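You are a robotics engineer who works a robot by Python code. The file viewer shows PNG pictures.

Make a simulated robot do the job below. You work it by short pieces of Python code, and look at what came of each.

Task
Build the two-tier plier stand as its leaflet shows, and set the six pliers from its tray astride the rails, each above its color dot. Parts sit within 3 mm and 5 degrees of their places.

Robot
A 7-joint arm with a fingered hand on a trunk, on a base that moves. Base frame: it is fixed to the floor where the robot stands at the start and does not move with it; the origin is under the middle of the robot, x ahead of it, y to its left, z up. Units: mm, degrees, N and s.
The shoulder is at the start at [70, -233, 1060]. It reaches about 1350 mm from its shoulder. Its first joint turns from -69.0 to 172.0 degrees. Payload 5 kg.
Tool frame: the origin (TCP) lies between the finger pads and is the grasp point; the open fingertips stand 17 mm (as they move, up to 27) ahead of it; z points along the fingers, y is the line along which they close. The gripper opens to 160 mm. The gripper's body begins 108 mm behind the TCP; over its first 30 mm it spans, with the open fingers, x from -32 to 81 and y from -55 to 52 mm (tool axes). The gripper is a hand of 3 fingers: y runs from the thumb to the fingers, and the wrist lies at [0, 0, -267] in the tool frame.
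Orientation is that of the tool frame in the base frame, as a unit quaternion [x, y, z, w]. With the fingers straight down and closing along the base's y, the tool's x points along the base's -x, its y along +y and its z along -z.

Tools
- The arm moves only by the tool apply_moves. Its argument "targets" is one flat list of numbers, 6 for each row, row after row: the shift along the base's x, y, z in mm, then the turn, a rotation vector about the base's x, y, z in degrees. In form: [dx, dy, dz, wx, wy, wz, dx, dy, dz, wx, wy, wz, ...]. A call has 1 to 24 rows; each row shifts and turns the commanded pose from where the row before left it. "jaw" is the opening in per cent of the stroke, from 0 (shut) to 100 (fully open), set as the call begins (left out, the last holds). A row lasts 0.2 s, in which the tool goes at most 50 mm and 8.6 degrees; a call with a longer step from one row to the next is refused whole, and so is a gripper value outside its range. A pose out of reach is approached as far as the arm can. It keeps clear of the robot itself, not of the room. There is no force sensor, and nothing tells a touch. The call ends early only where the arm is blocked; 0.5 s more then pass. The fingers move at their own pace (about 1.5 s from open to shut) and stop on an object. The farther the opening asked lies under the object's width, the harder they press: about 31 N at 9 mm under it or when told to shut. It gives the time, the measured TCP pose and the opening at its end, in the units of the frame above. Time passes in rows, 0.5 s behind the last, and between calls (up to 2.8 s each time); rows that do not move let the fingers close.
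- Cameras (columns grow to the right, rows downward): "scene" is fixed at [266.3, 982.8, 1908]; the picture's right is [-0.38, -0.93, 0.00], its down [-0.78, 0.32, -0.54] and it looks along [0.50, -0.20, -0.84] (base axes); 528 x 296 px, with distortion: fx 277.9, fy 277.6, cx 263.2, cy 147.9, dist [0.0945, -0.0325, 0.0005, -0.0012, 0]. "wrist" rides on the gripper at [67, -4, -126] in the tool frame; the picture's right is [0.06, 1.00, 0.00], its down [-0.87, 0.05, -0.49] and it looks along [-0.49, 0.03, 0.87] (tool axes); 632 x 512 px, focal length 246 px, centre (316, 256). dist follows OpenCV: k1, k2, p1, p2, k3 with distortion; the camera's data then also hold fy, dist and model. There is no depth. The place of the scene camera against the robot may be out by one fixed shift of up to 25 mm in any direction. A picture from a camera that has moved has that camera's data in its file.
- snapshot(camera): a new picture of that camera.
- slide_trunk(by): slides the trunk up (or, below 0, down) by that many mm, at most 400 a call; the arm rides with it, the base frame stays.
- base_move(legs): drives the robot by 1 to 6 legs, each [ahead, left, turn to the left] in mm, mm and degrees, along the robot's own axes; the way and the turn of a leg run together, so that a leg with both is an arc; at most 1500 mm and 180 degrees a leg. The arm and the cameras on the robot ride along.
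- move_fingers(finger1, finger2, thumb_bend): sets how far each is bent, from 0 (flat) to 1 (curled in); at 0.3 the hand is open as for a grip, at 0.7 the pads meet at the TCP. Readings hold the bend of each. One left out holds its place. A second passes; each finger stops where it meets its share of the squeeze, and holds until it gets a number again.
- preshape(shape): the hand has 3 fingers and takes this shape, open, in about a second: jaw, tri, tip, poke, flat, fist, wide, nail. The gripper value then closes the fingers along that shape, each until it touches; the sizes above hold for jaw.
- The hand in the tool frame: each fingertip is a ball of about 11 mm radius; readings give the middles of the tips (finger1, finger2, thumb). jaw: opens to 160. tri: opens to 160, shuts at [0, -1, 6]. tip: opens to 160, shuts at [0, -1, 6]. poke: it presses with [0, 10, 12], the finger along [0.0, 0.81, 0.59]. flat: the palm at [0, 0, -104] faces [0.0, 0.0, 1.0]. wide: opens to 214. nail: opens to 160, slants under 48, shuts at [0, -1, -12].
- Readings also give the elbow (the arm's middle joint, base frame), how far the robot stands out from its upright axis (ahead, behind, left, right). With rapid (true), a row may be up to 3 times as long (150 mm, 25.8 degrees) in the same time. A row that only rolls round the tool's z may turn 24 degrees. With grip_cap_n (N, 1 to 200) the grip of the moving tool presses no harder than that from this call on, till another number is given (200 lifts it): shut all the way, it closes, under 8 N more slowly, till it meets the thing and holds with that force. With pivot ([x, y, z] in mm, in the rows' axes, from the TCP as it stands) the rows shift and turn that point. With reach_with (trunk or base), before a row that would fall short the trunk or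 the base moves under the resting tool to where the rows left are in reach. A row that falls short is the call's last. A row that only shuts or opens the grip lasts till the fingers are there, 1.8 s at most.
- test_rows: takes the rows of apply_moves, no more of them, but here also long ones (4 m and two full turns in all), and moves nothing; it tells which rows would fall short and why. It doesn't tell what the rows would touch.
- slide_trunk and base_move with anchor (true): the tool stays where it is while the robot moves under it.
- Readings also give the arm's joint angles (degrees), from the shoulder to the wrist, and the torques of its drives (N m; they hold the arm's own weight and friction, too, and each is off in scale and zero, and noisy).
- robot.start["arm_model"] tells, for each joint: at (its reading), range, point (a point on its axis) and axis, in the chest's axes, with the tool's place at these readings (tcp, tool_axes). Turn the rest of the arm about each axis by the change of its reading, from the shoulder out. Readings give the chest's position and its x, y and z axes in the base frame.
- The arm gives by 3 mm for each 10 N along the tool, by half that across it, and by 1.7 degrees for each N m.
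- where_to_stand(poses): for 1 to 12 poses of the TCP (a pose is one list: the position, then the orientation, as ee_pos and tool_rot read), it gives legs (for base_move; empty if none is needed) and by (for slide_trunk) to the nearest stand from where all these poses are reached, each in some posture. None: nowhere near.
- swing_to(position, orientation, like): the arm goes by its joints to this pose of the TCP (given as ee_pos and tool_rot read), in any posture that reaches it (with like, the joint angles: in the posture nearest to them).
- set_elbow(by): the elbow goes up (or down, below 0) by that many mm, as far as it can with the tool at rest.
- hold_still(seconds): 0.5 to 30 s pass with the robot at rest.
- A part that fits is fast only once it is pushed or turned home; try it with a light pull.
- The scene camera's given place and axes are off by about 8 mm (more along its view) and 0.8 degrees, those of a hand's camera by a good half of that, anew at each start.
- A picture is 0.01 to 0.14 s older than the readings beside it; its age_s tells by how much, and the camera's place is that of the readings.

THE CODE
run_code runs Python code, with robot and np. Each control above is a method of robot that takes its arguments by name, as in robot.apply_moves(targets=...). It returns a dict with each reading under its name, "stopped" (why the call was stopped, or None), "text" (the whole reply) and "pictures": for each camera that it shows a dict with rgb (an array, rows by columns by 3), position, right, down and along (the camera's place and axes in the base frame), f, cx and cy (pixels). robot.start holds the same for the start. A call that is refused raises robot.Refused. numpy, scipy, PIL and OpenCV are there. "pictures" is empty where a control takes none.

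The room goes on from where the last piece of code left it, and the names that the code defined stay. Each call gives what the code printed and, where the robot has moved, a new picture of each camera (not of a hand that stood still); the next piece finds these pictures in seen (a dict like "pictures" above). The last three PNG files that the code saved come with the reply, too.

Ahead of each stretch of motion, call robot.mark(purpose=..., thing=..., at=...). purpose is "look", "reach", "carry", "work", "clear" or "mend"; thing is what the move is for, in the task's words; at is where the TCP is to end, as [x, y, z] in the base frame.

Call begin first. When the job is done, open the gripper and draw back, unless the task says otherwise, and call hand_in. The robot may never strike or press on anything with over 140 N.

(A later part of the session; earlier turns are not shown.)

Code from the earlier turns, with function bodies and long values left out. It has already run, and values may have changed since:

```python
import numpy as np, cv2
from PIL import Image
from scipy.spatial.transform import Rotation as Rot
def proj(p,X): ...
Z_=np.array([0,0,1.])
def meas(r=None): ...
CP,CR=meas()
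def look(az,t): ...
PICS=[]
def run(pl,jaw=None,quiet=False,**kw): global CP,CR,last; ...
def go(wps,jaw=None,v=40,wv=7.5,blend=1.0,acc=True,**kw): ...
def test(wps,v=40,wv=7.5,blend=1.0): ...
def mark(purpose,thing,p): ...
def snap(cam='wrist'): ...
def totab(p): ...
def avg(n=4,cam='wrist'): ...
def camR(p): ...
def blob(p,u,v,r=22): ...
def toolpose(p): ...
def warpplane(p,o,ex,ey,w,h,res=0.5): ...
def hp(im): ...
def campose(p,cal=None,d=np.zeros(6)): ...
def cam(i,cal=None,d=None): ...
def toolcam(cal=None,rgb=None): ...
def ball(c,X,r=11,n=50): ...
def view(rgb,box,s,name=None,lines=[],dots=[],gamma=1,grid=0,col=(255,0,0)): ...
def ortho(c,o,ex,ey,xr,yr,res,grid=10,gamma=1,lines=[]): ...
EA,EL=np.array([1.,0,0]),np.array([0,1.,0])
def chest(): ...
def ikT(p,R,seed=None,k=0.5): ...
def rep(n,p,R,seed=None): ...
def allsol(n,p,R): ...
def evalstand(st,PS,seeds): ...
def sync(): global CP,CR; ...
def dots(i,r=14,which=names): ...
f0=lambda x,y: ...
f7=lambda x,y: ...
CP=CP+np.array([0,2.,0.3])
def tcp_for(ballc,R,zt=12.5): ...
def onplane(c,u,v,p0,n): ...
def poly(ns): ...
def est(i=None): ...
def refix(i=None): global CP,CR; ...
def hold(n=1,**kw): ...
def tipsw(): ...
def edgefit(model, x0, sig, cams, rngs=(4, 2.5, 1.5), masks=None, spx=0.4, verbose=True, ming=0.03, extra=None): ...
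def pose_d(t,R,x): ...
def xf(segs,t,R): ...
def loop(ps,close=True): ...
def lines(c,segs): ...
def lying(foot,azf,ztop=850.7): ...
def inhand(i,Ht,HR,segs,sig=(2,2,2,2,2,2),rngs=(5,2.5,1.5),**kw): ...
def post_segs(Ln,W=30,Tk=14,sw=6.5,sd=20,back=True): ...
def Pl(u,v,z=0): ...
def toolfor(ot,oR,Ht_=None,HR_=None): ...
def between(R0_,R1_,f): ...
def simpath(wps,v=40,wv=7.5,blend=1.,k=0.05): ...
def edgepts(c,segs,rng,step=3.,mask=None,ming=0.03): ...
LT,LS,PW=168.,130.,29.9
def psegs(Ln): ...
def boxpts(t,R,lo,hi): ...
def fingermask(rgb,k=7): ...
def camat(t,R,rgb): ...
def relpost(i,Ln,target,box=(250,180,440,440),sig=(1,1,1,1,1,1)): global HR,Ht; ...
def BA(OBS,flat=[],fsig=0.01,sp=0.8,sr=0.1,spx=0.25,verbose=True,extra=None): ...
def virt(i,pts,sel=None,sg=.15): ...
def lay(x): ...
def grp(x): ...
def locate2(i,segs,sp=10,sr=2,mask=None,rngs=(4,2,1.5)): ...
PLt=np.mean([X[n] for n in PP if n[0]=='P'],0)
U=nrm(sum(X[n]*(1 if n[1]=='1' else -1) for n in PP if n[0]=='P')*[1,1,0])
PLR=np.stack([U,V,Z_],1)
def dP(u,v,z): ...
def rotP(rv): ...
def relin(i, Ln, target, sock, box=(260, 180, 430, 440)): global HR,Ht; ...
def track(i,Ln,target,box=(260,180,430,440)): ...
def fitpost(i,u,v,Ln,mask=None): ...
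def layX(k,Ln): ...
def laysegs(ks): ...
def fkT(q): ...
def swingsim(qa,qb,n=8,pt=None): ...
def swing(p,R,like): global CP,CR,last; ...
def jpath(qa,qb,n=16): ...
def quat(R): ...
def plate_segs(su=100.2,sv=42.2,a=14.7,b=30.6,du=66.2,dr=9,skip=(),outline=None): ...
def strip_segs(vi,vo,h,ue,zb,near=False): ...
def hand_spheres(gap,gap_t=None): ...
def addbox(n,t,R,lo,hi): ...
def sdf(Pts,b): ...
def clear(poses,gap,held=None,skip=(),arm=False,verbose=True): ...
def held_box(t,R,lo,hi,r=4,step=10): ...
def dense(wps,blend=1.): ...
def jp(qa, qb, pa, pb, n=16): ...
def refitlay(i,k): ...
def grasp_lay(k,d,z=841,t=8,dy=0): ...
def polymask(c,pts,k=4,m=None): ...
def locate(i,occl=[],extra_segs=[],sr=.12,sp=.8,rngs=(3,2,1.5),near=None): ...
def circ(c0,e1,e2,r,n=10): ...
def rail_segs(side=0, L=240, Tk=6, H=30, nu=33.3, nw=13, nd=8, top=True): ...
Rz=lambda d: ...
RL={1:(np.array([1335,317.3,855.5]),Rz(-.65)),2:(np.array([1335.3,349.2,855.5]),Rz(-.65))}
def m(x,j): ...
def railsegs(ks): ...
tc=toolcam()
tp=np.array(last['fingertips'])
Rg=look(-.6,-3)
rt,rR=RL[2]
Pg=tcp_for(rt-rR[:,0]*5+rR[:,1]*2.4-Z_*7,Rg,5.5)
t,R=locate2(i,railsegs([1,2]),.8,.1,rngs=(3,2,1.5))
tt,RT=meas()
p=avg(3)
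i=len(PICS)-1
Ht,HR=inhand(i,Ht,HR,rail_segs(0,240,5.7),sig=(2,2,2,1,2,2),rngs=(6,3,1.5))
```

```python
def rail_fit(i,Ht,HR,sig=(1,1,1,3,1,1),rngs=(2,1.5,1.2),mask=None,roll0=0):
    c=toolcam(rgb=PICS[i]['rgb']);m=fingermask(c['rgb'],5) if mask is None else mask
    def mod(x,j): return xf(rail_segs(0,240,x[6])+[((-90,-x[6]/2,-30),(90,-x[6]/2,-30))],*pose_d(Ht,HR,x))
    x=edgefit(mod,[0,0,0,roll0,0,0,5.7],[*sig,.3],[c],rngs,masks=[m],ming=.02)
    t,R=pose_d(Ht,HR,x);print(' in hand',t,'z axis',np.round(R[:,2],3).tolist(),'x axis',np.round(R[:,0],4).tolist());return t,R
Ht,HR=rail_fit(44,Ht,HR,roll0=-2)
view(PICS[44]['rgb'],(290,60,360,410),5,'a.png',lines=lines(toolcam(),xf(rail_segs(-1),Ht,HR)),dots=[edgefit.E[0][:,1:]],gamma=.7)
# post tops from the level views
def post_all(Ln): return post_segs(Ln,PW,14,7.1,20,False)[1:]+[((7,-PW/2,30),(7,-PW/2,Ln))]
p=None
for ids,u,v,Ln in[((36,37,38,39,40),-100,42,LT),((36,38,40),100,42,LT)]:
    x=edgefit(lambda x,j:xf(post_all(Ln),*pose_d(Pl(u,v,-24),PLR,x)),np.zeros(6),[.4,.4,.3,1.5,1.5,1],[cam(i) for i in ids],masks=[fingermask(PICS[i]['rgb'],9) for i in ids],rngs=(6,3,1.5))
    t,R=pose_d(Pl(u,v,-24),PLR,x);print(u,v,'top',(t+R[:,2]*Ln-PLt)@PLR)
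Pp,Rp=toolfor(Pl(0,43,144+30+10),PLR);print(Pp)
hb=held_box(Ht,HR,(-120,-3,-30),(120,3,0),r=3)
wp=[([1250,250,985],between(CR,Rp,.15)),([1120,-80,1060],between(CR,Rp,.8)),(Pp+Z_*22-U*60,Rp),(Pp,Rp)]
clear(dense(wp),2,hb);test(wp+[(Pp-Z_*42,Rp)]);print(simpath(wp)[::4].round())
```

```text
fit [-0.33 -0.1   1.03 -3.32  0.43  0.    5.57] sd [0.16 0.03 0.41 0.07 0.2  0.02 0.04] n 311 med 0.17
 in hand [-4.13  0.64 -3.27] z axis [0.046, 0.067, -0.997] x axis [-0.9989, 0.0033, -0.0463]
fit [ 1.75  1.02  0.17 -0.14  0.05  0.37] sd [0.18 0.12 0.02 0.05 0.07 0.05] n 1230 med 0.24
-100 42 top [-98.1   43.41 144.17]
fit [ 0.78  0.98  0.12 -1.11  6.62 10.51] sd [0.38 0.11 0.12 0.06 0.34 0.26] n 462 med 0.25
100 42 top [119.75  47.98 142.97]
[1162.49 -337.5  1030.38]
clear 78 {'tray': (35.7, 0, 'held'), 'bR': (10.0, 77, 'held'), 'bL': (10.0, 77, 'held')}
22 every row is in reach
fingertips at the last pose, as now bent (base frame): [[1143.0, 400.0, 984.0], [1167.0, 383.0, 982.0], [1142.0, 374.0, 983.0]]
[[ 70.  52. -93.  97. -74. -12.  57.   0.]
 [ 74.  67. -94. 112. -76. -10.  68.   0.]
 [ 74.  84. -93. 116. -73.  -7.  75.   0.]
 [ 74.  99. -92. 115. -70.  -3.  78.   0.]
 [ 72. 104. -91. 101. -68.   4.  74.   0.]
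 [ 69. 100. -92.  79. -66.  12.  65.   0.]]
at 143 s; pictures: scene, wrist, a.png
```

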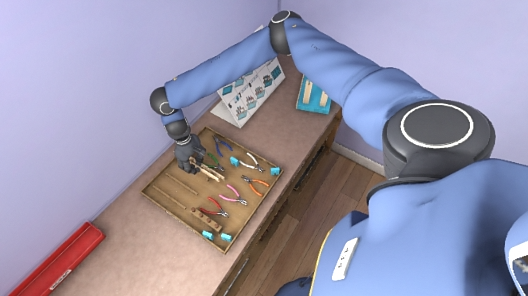

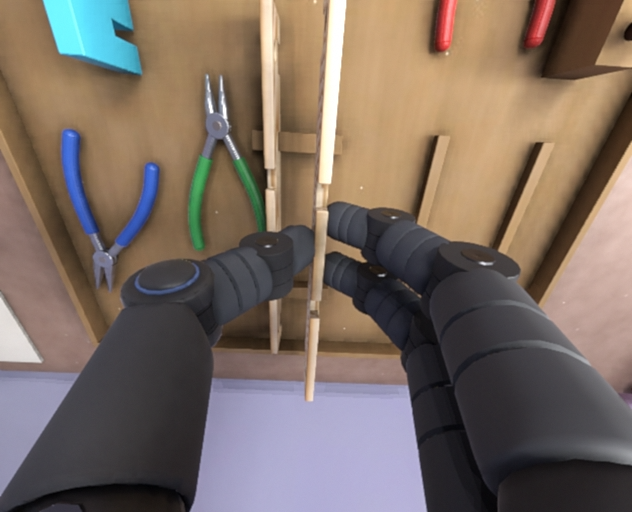

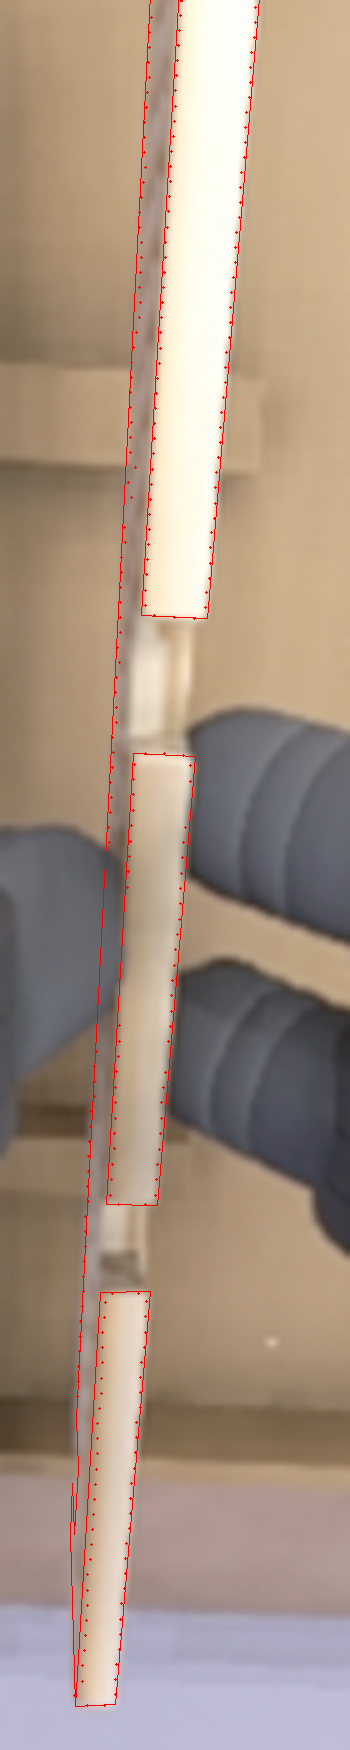

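```python
Pp,Rp=toolfor(Pl(2,43.5,144+30+10),PLR)
wp=[([1250,250,985],between(CR,Rp,.15)),([1120,-80,1060],between(CR,Rp,.8)),(Pp+Z_*22-U*60,Rp),(Pp,Rp)]
go(wp,v=42,wv=7)
p=avg(4);i=len(PICS)-1
Ht,HR=rail_fit(i,Ht,HR,sig=(.3,.5,.3,.5,.3,.3))
rocc=[boxpts(Ht,HR,(-120,-3,-30),(120,3,0))]
locate(i,rocc)
def top_segs(sw=7.1): return loop([(-7,sw/2,0),(-7,PW/2,0),(7,PW/2,0),(7,sw/2,0)])+loop([(-7,-sw/2,0),(-7,-PW/2,0),(7,-PW/2,0),(7,-sw/2,0)])
TOPS={'bL':np.array([-98.1,43.4,144.]),'bR':np.array([102,43.8,144.]),'fL':np.array([-100,-42,106.]),'fR':np.array([100,-42,106.])}
def topl(c,ns): return sum([lines(c,xf(top_segs(),Pl(*TOPS[n]),PLR)) for n in ns],[])
view(p['rgb'],(130,0,480,440),3.2,'a.png',lines=topl(cam(i),TOPS))
```

```text
t 147.5 pos [1162.87 -339.71 1030.6 ] err [-0.77 -0.49  0.22] rot err [0.27 0.62 0.14] gap 1.5 q [66.3, 99.1, -89.0, 76.6, -67.0, 12.5, 63.0] stopped None
pic 45
fit [ 0.05 -0.08 -0.06 -0.09 -0.14 -0.1   5.52] sd [0.11 0.03 0.23 0.07 0.13 0.02 0.03] n 307 med 0.16
 in hand [-4.18  0.56 -3.22] z axis [0.049, 0.068, -0.996] x axis [-0.9988, 0.0017, -0.0489]
fit [ 0.75  0.04  0.43  0.01 -0.01 -0.05] sd [0.34 0.3  0.2  0.09 0.1  0.04] n 195 med 0.07
at 148 s; pictures: scene, wrist, a.png
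```

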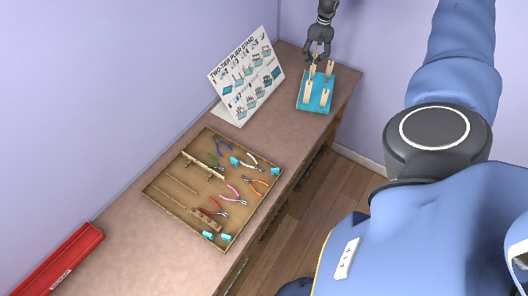

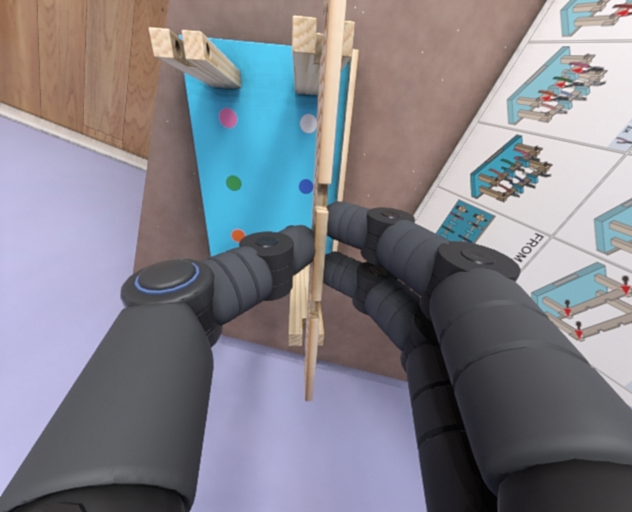

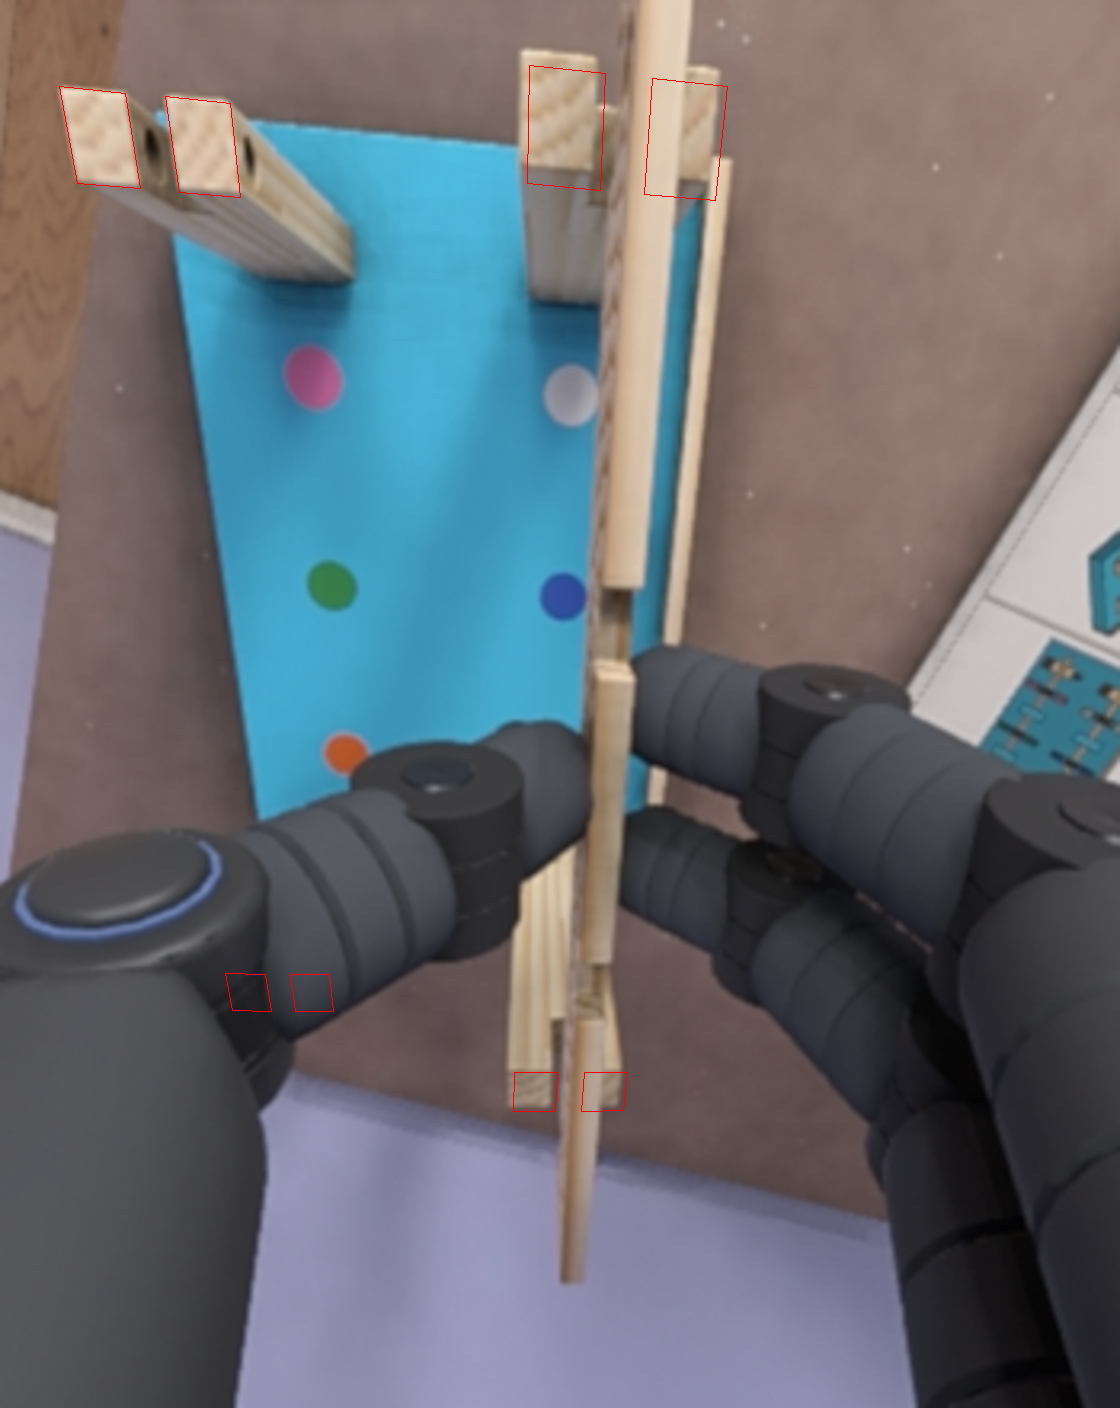

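```python
TOPS={'bL':np.array([-100.,42,144.]),'bR':np.array([100.,42,144.]),'fL':np.array([-100.,-42,106.]),'fR':np.array([100.,-42,106.])}
def railmask(i,k=4):
    rgb=PICS[i]['rgb'];return polymask(toolcam(rgb=rgb),boxpts(Ht,HR,(-120,-3,-30),(120,3,0)),k,fingermask(rgb,5)) if False else railmask2(rgb,k)
def railmask2(rgb,k):
    im=np.zeros(rgb.shape[:2],np.uint8);h=cv2.convexHull(proj(toolcam(),np.array(boxpts(Ht,HR,(-120,-3,-30),(120,3,0)))).astype(np.float32)).round().astype(np.int32)
    cv2.fillPoly(im,[h],1);return fingermask(rgb,5)&(cv2.dilate(im,np.ones((k,k)))==0)
def fittop(i,n,mask,sig=(2,2,.1,.01,.01,.5)):
    c=cam(i);x=edgefit(lambda x,j:xf(top_segs(),*pose_d(Pl(*TOPS[n]),PLR,x)),np.zeros(6),sig,[c],(3,2,1.5),masks=[mask],ming=.02,verbose=False)
    print(n,'top',TOPS[n]+x[:3],'yaw',x[5].round(2),'n',len(edgefit.E[0]));return TOPS[n]+x[:3]
def relrail(i,ns,fit=True):
    global Ht,HR
    if fit: Ht,HR=rail_fit(i,Ht,HR,sig=(.2,.3,.2,.3,.2,.2))
    t,R=locate(i,[boxpts(Ht,HR,(-120,-3,-30),(120,3,0))]);ot,oR=t+R@Ht,R@HR;m=railmask(i,5)
    tops=[fittop(i,n,m) for n in ns];out=[]
    for s_,tp in zip((-1,1),tops):
        b=(ot+oR@np.array([s_*100,0,-30])-PLt)@PLR;print(' rail foot - top',b-tp);out.append(b-tp)
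    print(' rail rot',Rot.from_matrix(PLR.T@oR).as_rotvec(degrees=True),'torq',last['joint torques'])
    c=cam(i);L_=sum([lines(c,xf(top_segs(),Pl(*tp),PLR)) for tp in tops],[])+lines(c,xf(rail_segs(-1),ot,oR));ims=[]
    for tp in tops:
        u,v=proj(c,Pl(*tp))[0].astype(int);v=max(v,35);ims.append(np.hstack([view(c['rgb'],(u-40,v-35,u+40,v+35),8,lines=l,gamma=.9) for l in([],L_)]))
    Image.fromarray(np.vstack(ims)).save('a.png');return ot,oR,tops,out
ot,oR,tops,e=relrail(45,('bL','bR'),False);fittop(45,'fL',railmask(45))
```

```text
fit [ 0.75  0.04  0.43  0.01 -0.01 -0.05] sd [0.34 0.3  0.2  0.09 0.1  0.04] n 195 med 0.07
bL top [-99.99  42.07 143.97] yaw 0.15 n 53
bR top [100.44  42.16 143.99] yaw 0.02 n 19
 rail foot - top [ 2.02  1.33 10.75]
 rail foot - top [1.59 1.35 9.89]
 rail rot [-0.49  0.24  0.03] torq [10.83, 22.84, 15.22, -3.03, 0.78, -0.38, 0.18]
fL top [-100.43  -42.05  105.96] yaw 0.25 n 58
at 148 s; pictures: a.png
```

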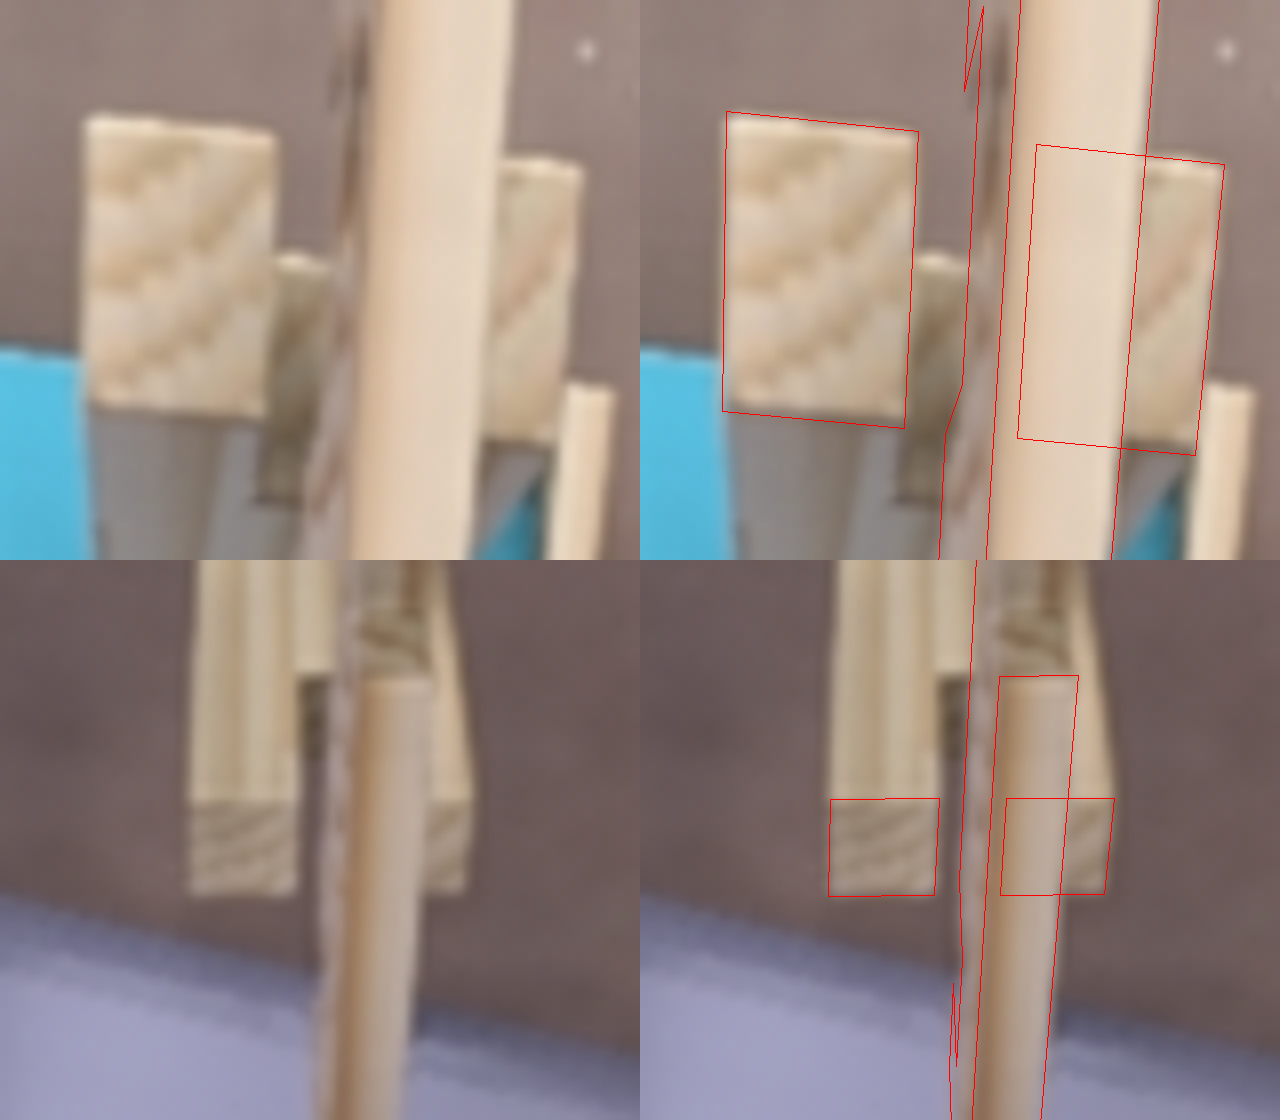

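```python
refix(45)
Pp,Rp=toolfor(Pl(0.2,42.1,144+30+2),PLR)
go([(Pp,Rp)],v=5)
p=avg(4);ot,oR,tops,e=relrail(len(PICS)-1,('bL','bR'))
```

```text
refix [0.27 0.01 0.39] [0.23 0.5  0.13]
t 149.2 pos [1161.48 -336.44 1023.  ] err [-0.28  1.47  0.56] rot err [-0.17 -0.12  0.11] gap 1.4 q [65.9, 99.4, -89.9, 77.5, -64.8, 12.5, 63.8] stopped None
pic 46
fit [ 0.09 -0.08 -0.07  0.27  0.08  0.27  5.57] sd [0.09 0.03 0.17 0.07 0.12 0.02 0.03] n 304 med 0.17
 in hand [-4.28  0.47 -3.16] z axis [0.048, 0.064, -0.997] x axis [-0.9989, 0.0062, -0.0472]
fit [ 0.82 -0.78 -0.52 -0.02 -0.03 -0.05] sd [0.33 0.29 0.19 0.09 0.1  0.04] n 190 med 0.07
bL top [-100.15   41.81  143.94] yaw -0.06 n 56
bR top [100.49  41.87 143.99] yaw -0.01 n 19
 rail foot - top [0.11 0.56 1.57]
 rail foot - top [-0.54  1.6   2.01]
 rail rot [ 0.36 -0.14  0.32] torq [8.85, 24.8, 15.09, -2.92, 0.71, -0.33, 0.25]
at 149 s; pictures: scene, wrist, a.png
```

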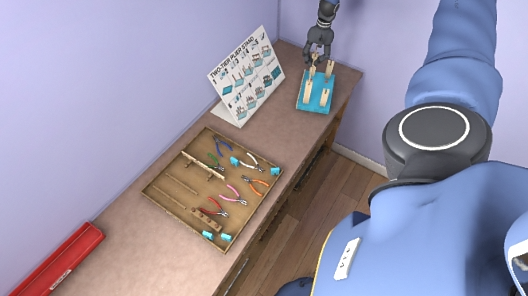

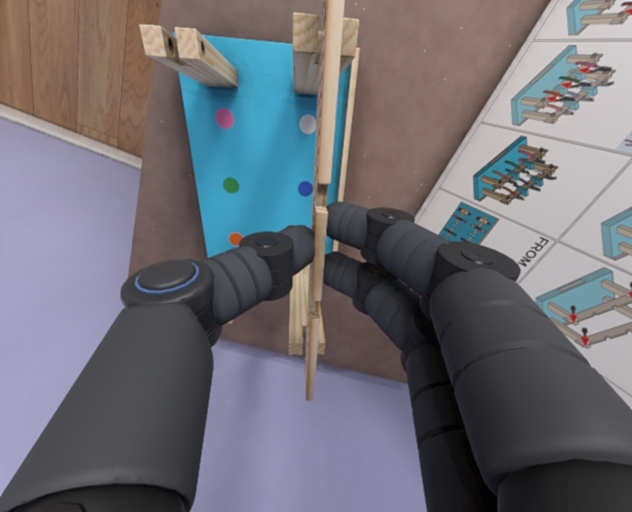

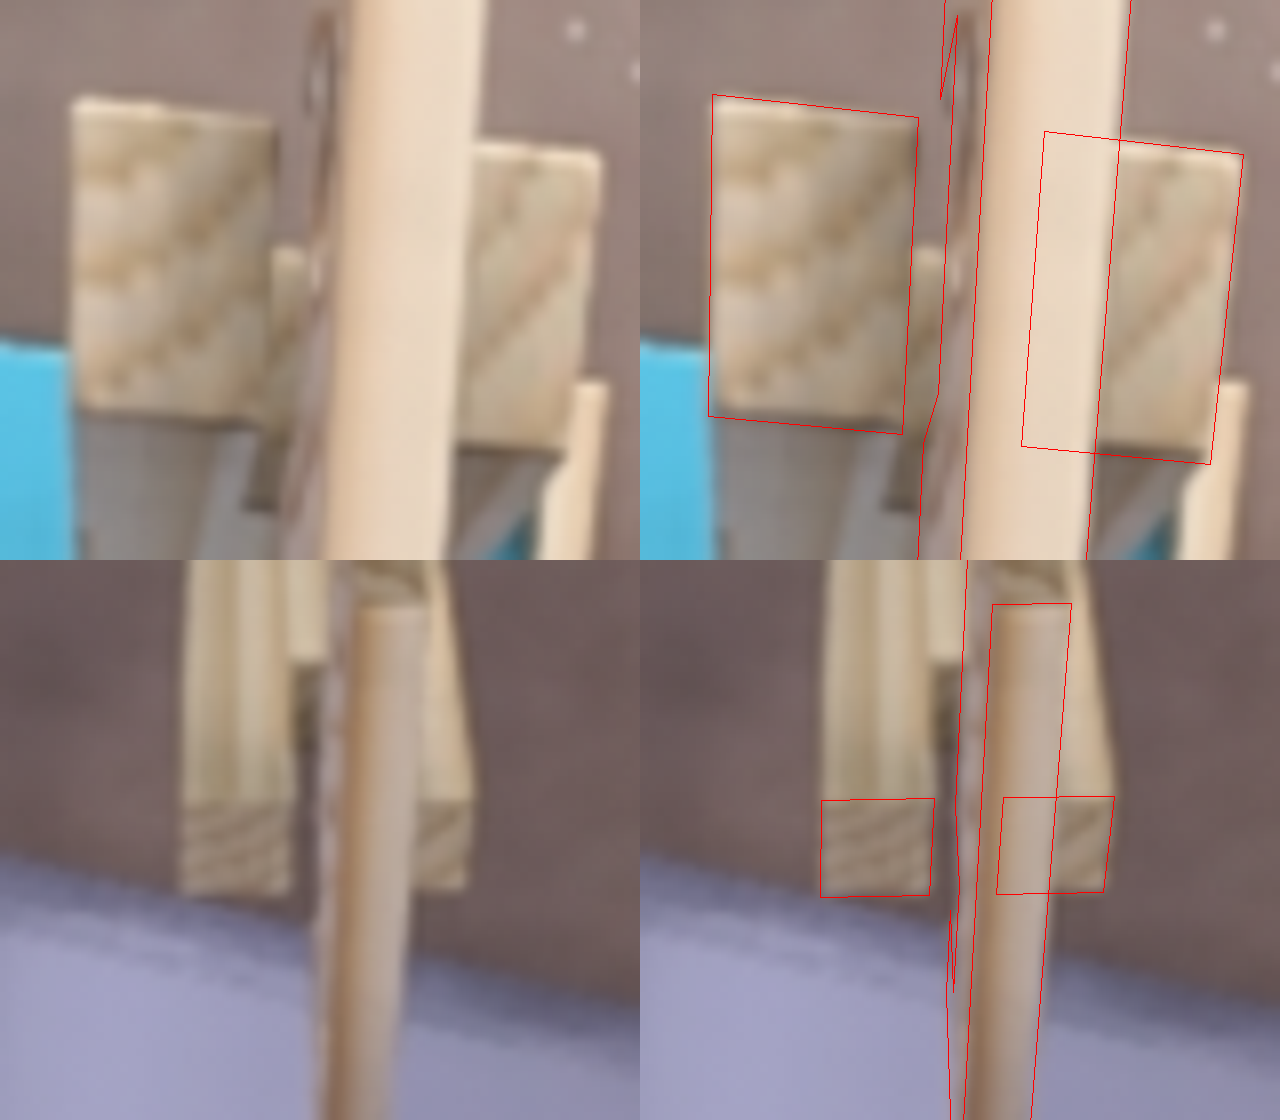

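```python
c0=CP.copy();R2=rotP([0,.1,-.3])@CR
run([(c0+dP(.15,-1.08,z),R2) for z in(-.2,-1,-2.5,-4.5,-7)])
p=avg(4);ot,oR,tops,e=relrail(len(PICS)-1,('bL','bR'))
```

```text
t 150.4 pos [1161.9  -339.53 1013.9 ] err [ 1.1  -1.11 -1.54] rot err [-0.16 -0.07 -0.06] gap 1.4 q [65.5, 99.1, -90.5, 77.2, -63.9, 12.8, 64.3] stopped None
pic 47
fit [ 0.03  0.01 -0.04 -0.02  0.06  0.05  5.57] sd [0.09 0.03 0.17 0.07 0.11 0.02 0.03] n 303 med 0.17
 in hand [-4.31  0.48 -3.12] z axis [0.046, 0.064, -0.997] x axis [-0.9989, 0.0071, -0.0461]
fit [ 0.22  0.5   0.37  0.01  0.03 -0.08] sd [0.31 0.28 0.19 0.09 0.1  0.04] n 201 med 0.06
bL top [-100.22   42.29  143.96] yaw 0.02 n 49
bR top [100.8   41.74 144.  ] yaw 0.14 n 18
 rail foot - top [ 0.76  0.26 -5.03]
 rail foot - top [-0.25  0.37 -5.46]
 rail rot [ 0.25  0.11 -0.12] torq [8.51, 25.08, 15.13, -3.23, 0.82, -0.2, 0.22]
at 150 s; pictures: scene, wrist, a.png
```

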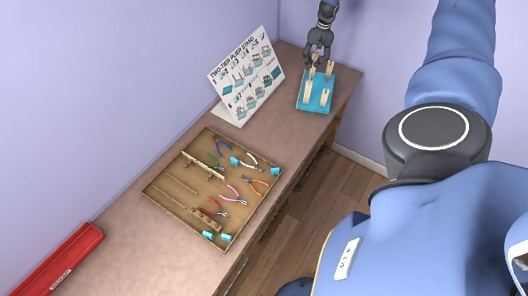

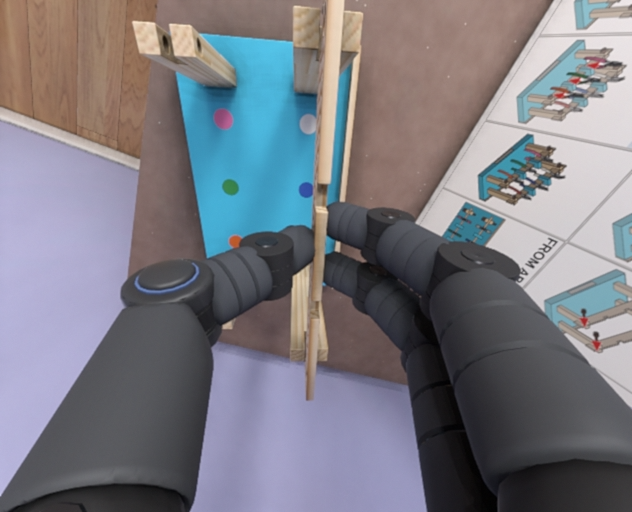

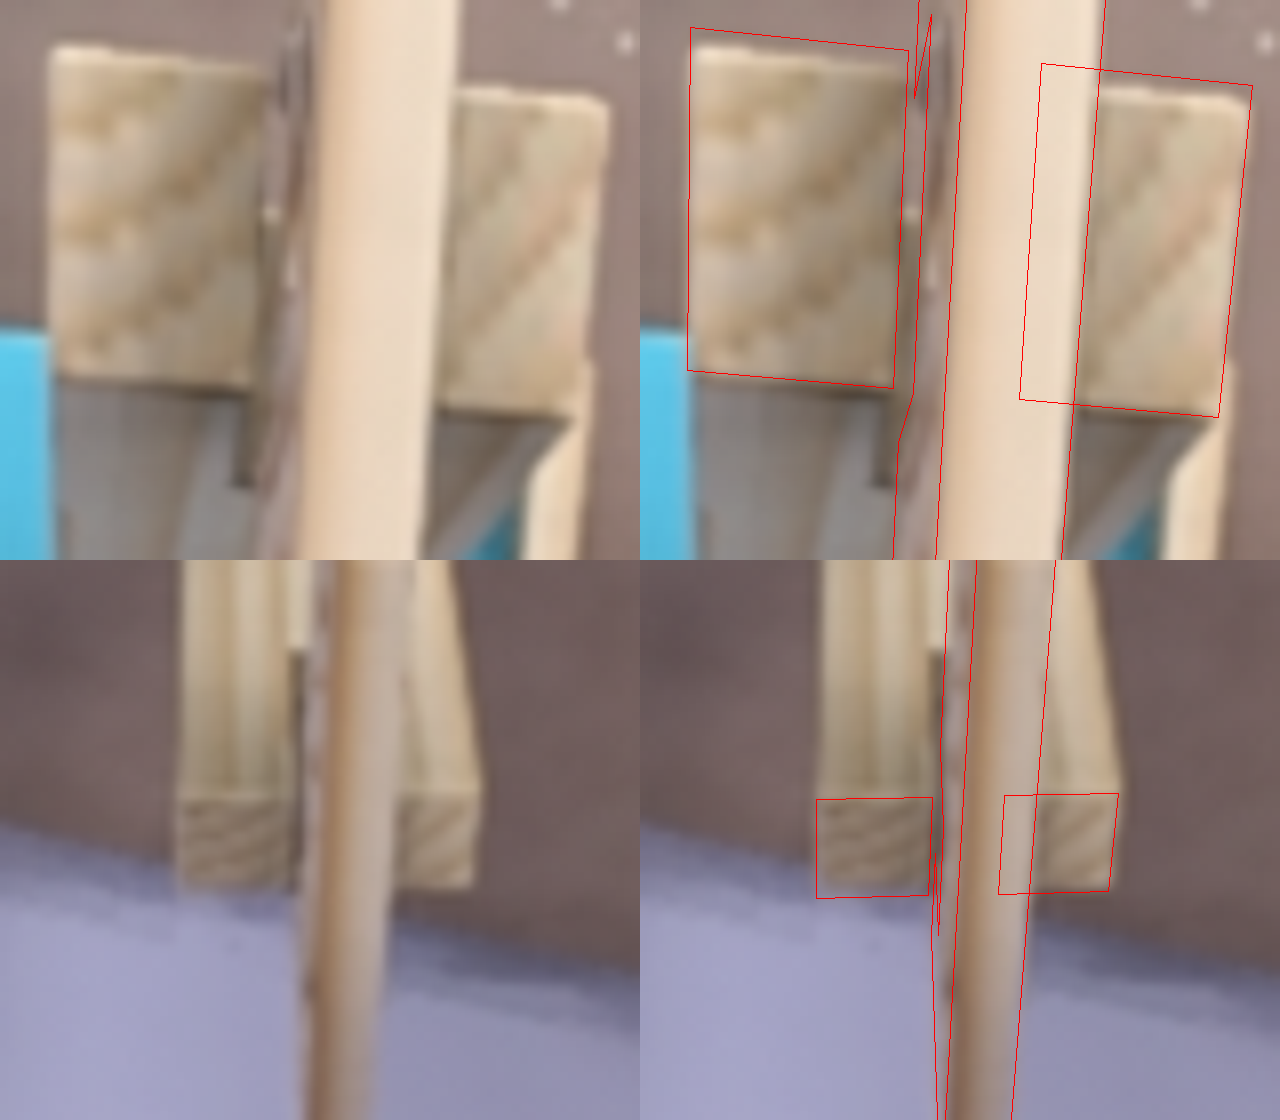

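```python
go([(CP+dP(-.1,-.25,-11),CR)],v=3.5)
p=avg(3);ot,oR,tops,e=relrail(len(PICS)-1,('bL','bR'))
```

```text
t 151.7 pos [1160.94 -338.62 1004.  ] err [ 0.42 -0.22 -0.44] rot err [-0.16 -0.07 -0.06] gap 1.4 q [64.9, 98.6, -91.4, 76.8, -62.5, 13.1, 64.6] stopped None
pic 48
fit [-0.    0.02 -0.03  0.    0.04  0.03  5.59] sd [0.09 0.03 0.17 0.07 0.11 0.02 0.03] n 296 med 0.15
 in hand [-4.31  0.49 -3.08] z axis [0.046, 0.064, -0.997] x axis [-0.9989, 0.0076, -0.0454]
fit [ 1.05  0.18  0.66  0.02  0.03 -0.08] sd [0.28 0.26 0.17 0.08 0.09 0.04] n 203 med 0.07
bL top [-100.58   42.54  143.95] yaw 0.09 n 37
bR top [100.33  42.17 144.01] yaw -0.01 n 16
 rail foot - top [  1.2    0.16 -16.19]
 rail foot - top [  0.29   0.27 -16.58]
 rail rot [ 0.31  0.09 -0.07] torq [8.76, 26.11, 14.54, -2.89, 0.76, -0.32, 0.16]
at 152 s; pictures: scene, wrist, a.png
```

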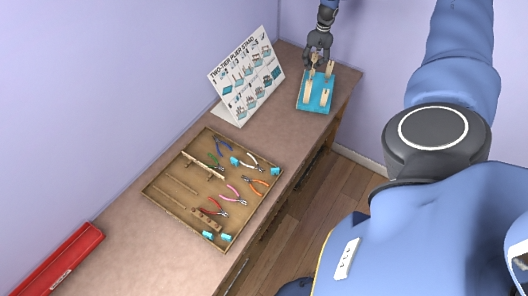

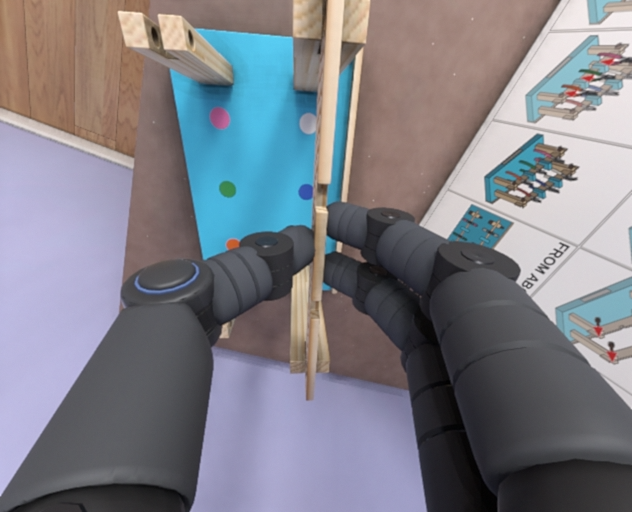

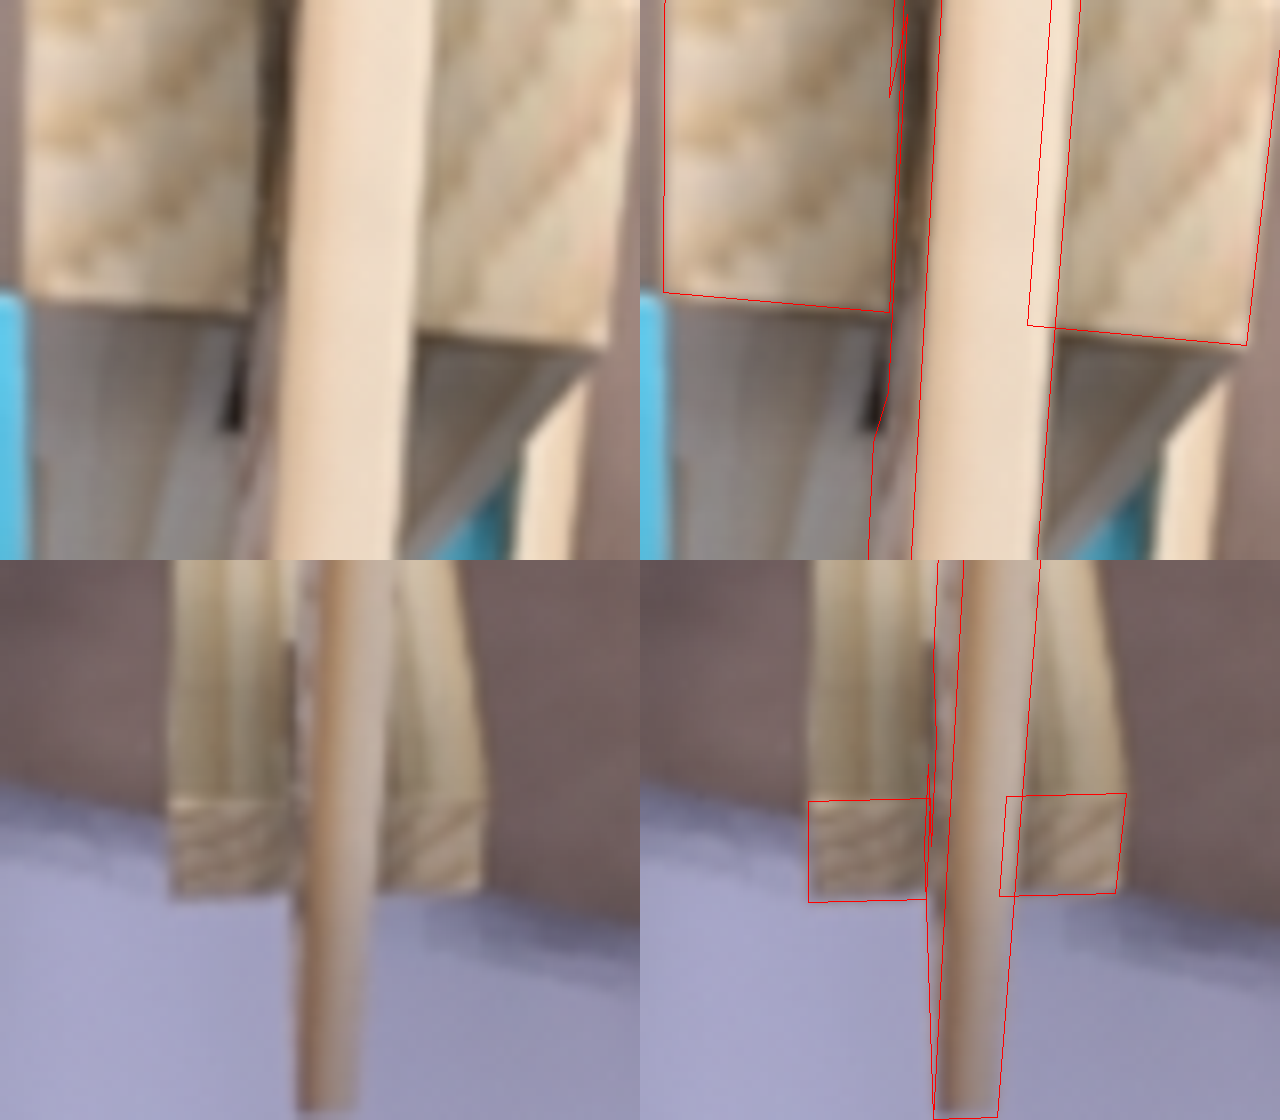

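```python
c0=CP.copy();run([(c0+dP(-.55,-.1,z),CR) for z in(-1,-2.5,-4.5,-7,-9)])
p=avg(3);ot,oR,tops,e=relrail(len(PICS)-1,('bL','bR'))
```

```text
t 153.2 pos [1159.73 -336.69  994.2 ] err [-0.52  1.23 -1.24] rot err [-0.16 -0.07 -0.06] gap 1.4 q [64.4, 98.4, -92.1, 76.7, -61.2, 13.4, 65.0] stopped None
pic 49
fit [ 0.    0.03  0.01 -0.02  0.07  0.06  5.57] sd [0.09 0.03 0.17 0.07 0.11 0.02 0.03] n 296 med 0.14
 in hand [-4.31  0.53 -3.09] z axis [0.045, 0.064, -0.997] x axis [-0.999, 0.0086, -0.0441]
fit [ 0.78 -0.47  1.   -0.05  0.03 -0.06] sd [0.27 0.24 0.16 0.08 0.09 0.03] n 199 med 0.06
bL top [-100.4    41.92  143.89] yaw 0.0 n 37
bR top [100.29  41.63 144.  ] yaw -0.08 n 18
 rail foot - top [ -0.03  -0.45 -24.66]
 rail foot - top [ -0.72  -0.24 -25.32]
 rail rot [ 0.17  0.16 -0.02] torq [7.99, 26.08, 15.29, -4.0, 0.86, -0.16, 0.19]
at 153 s; pictures: scene, wrist, a.png
```

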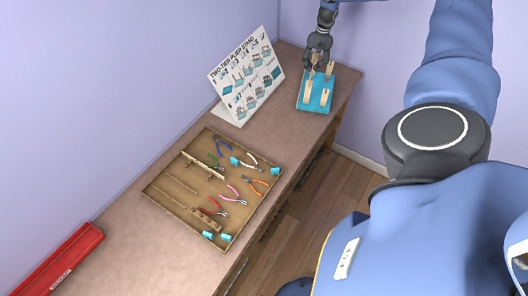

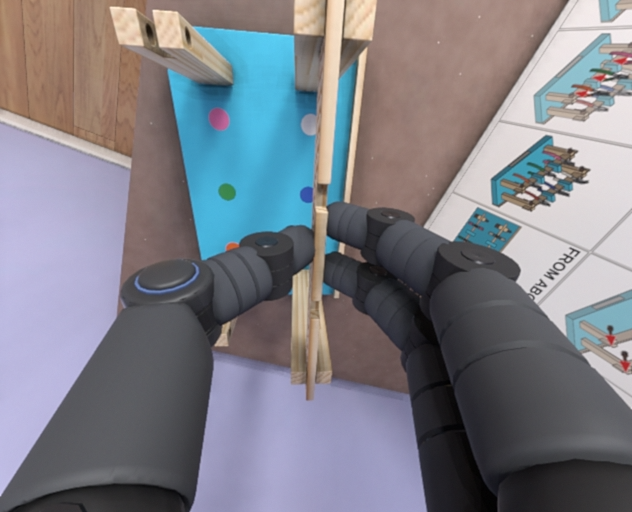

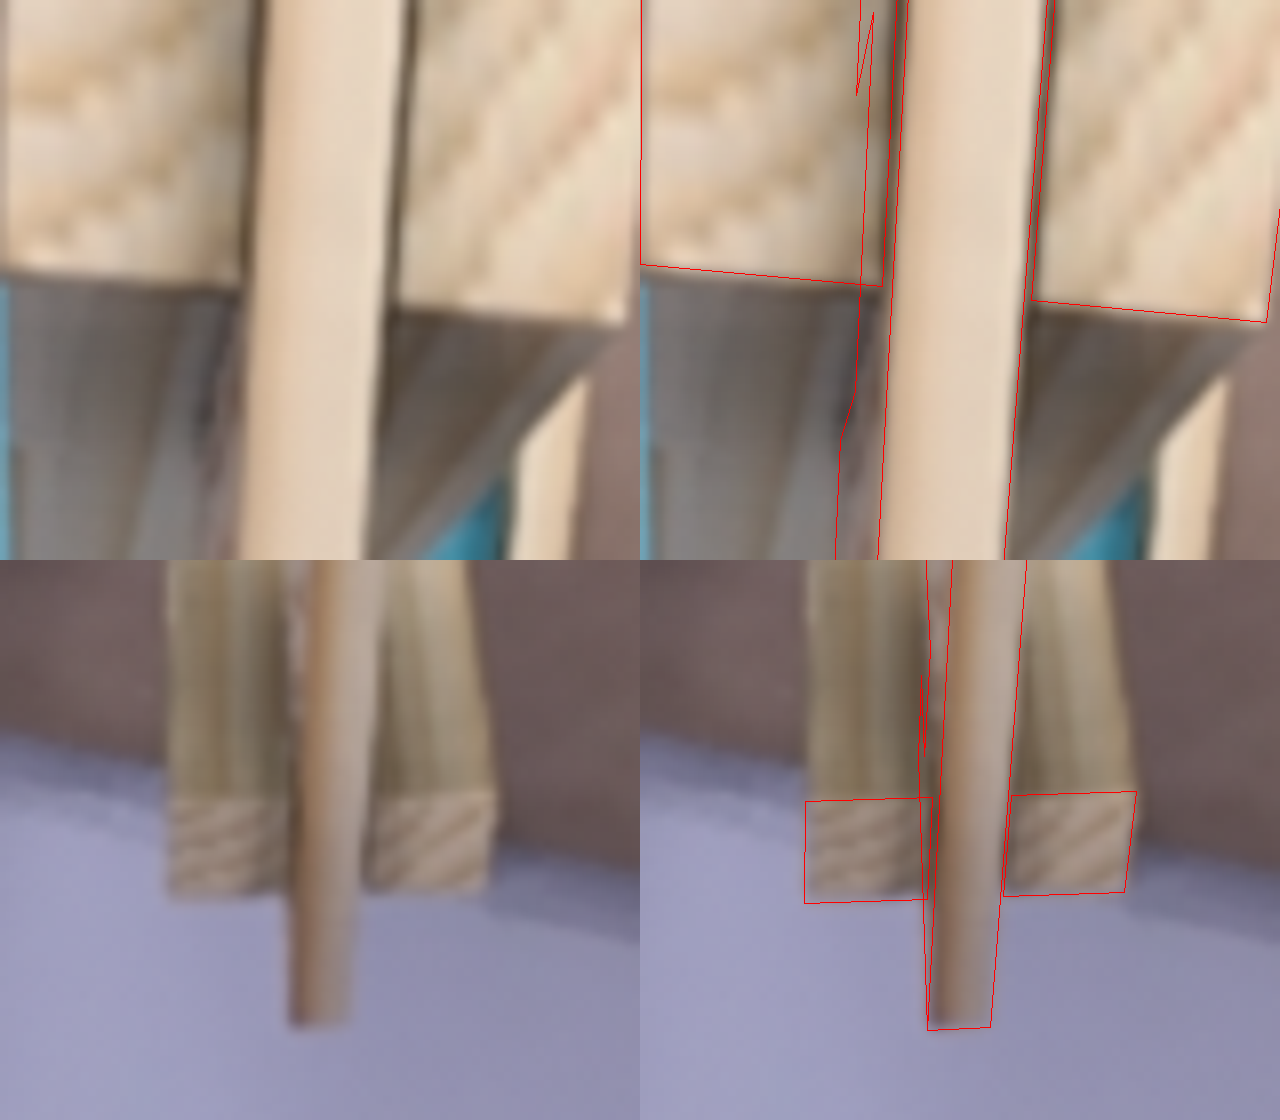

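```python
c0=CP.copy();run([(c0+dP(.2,.25,z),CR) for z in(-2,-4,-6,-8)])
p=avg(3);ot,oR,tops,e=relrail(len(PICS)-1,('bL','bR'))
```

```text
t 154.3 pos [1160.66 -338.68  990.8 ] err [ 0.12 -0.65  3.36] rot err [-0.25 -0.13 -0.17] gap 1.5 q [64.0, 98.1, -92.5, 76.3, -60.5, 13.6, 65.1] stopped None
pic 50
fit [ 0.13  0.03  0.03 -0.35  0.02  0.01  5.59] sd [0.09 0.03 0.17 0.07 0.11 0.02 0.03] n 303 med 0.15
 in hand [-4.44  0.56 -3.12] z axis [0.044, 0.07, -0.997] x axis [-0.999, 0.0088, -0.0437]
fit [ 1.15  0.51 -0.11  0.05  0.   -0.03] sd [0.26 0.23 0.16 0.08 0.09 0.03] n 206 med 0.06
bL top [-100.7    42.02  143.9 ] yaw 0.07 n 34
bR top [100.09  41.76 144.01] yaw 0.09 n 19
 rail foot - top [  0.51  -0.17 -29.13]
 rail foot - top [ -0.27  -0.05 -29.52]
 rail rot [-0.07  0.08 -0.04] torq [5.45, 22.16, 11.75, -2.73, 0.63, -0.38, 0.1]
at 154 s; pictures: scene, wrist, a.png
```

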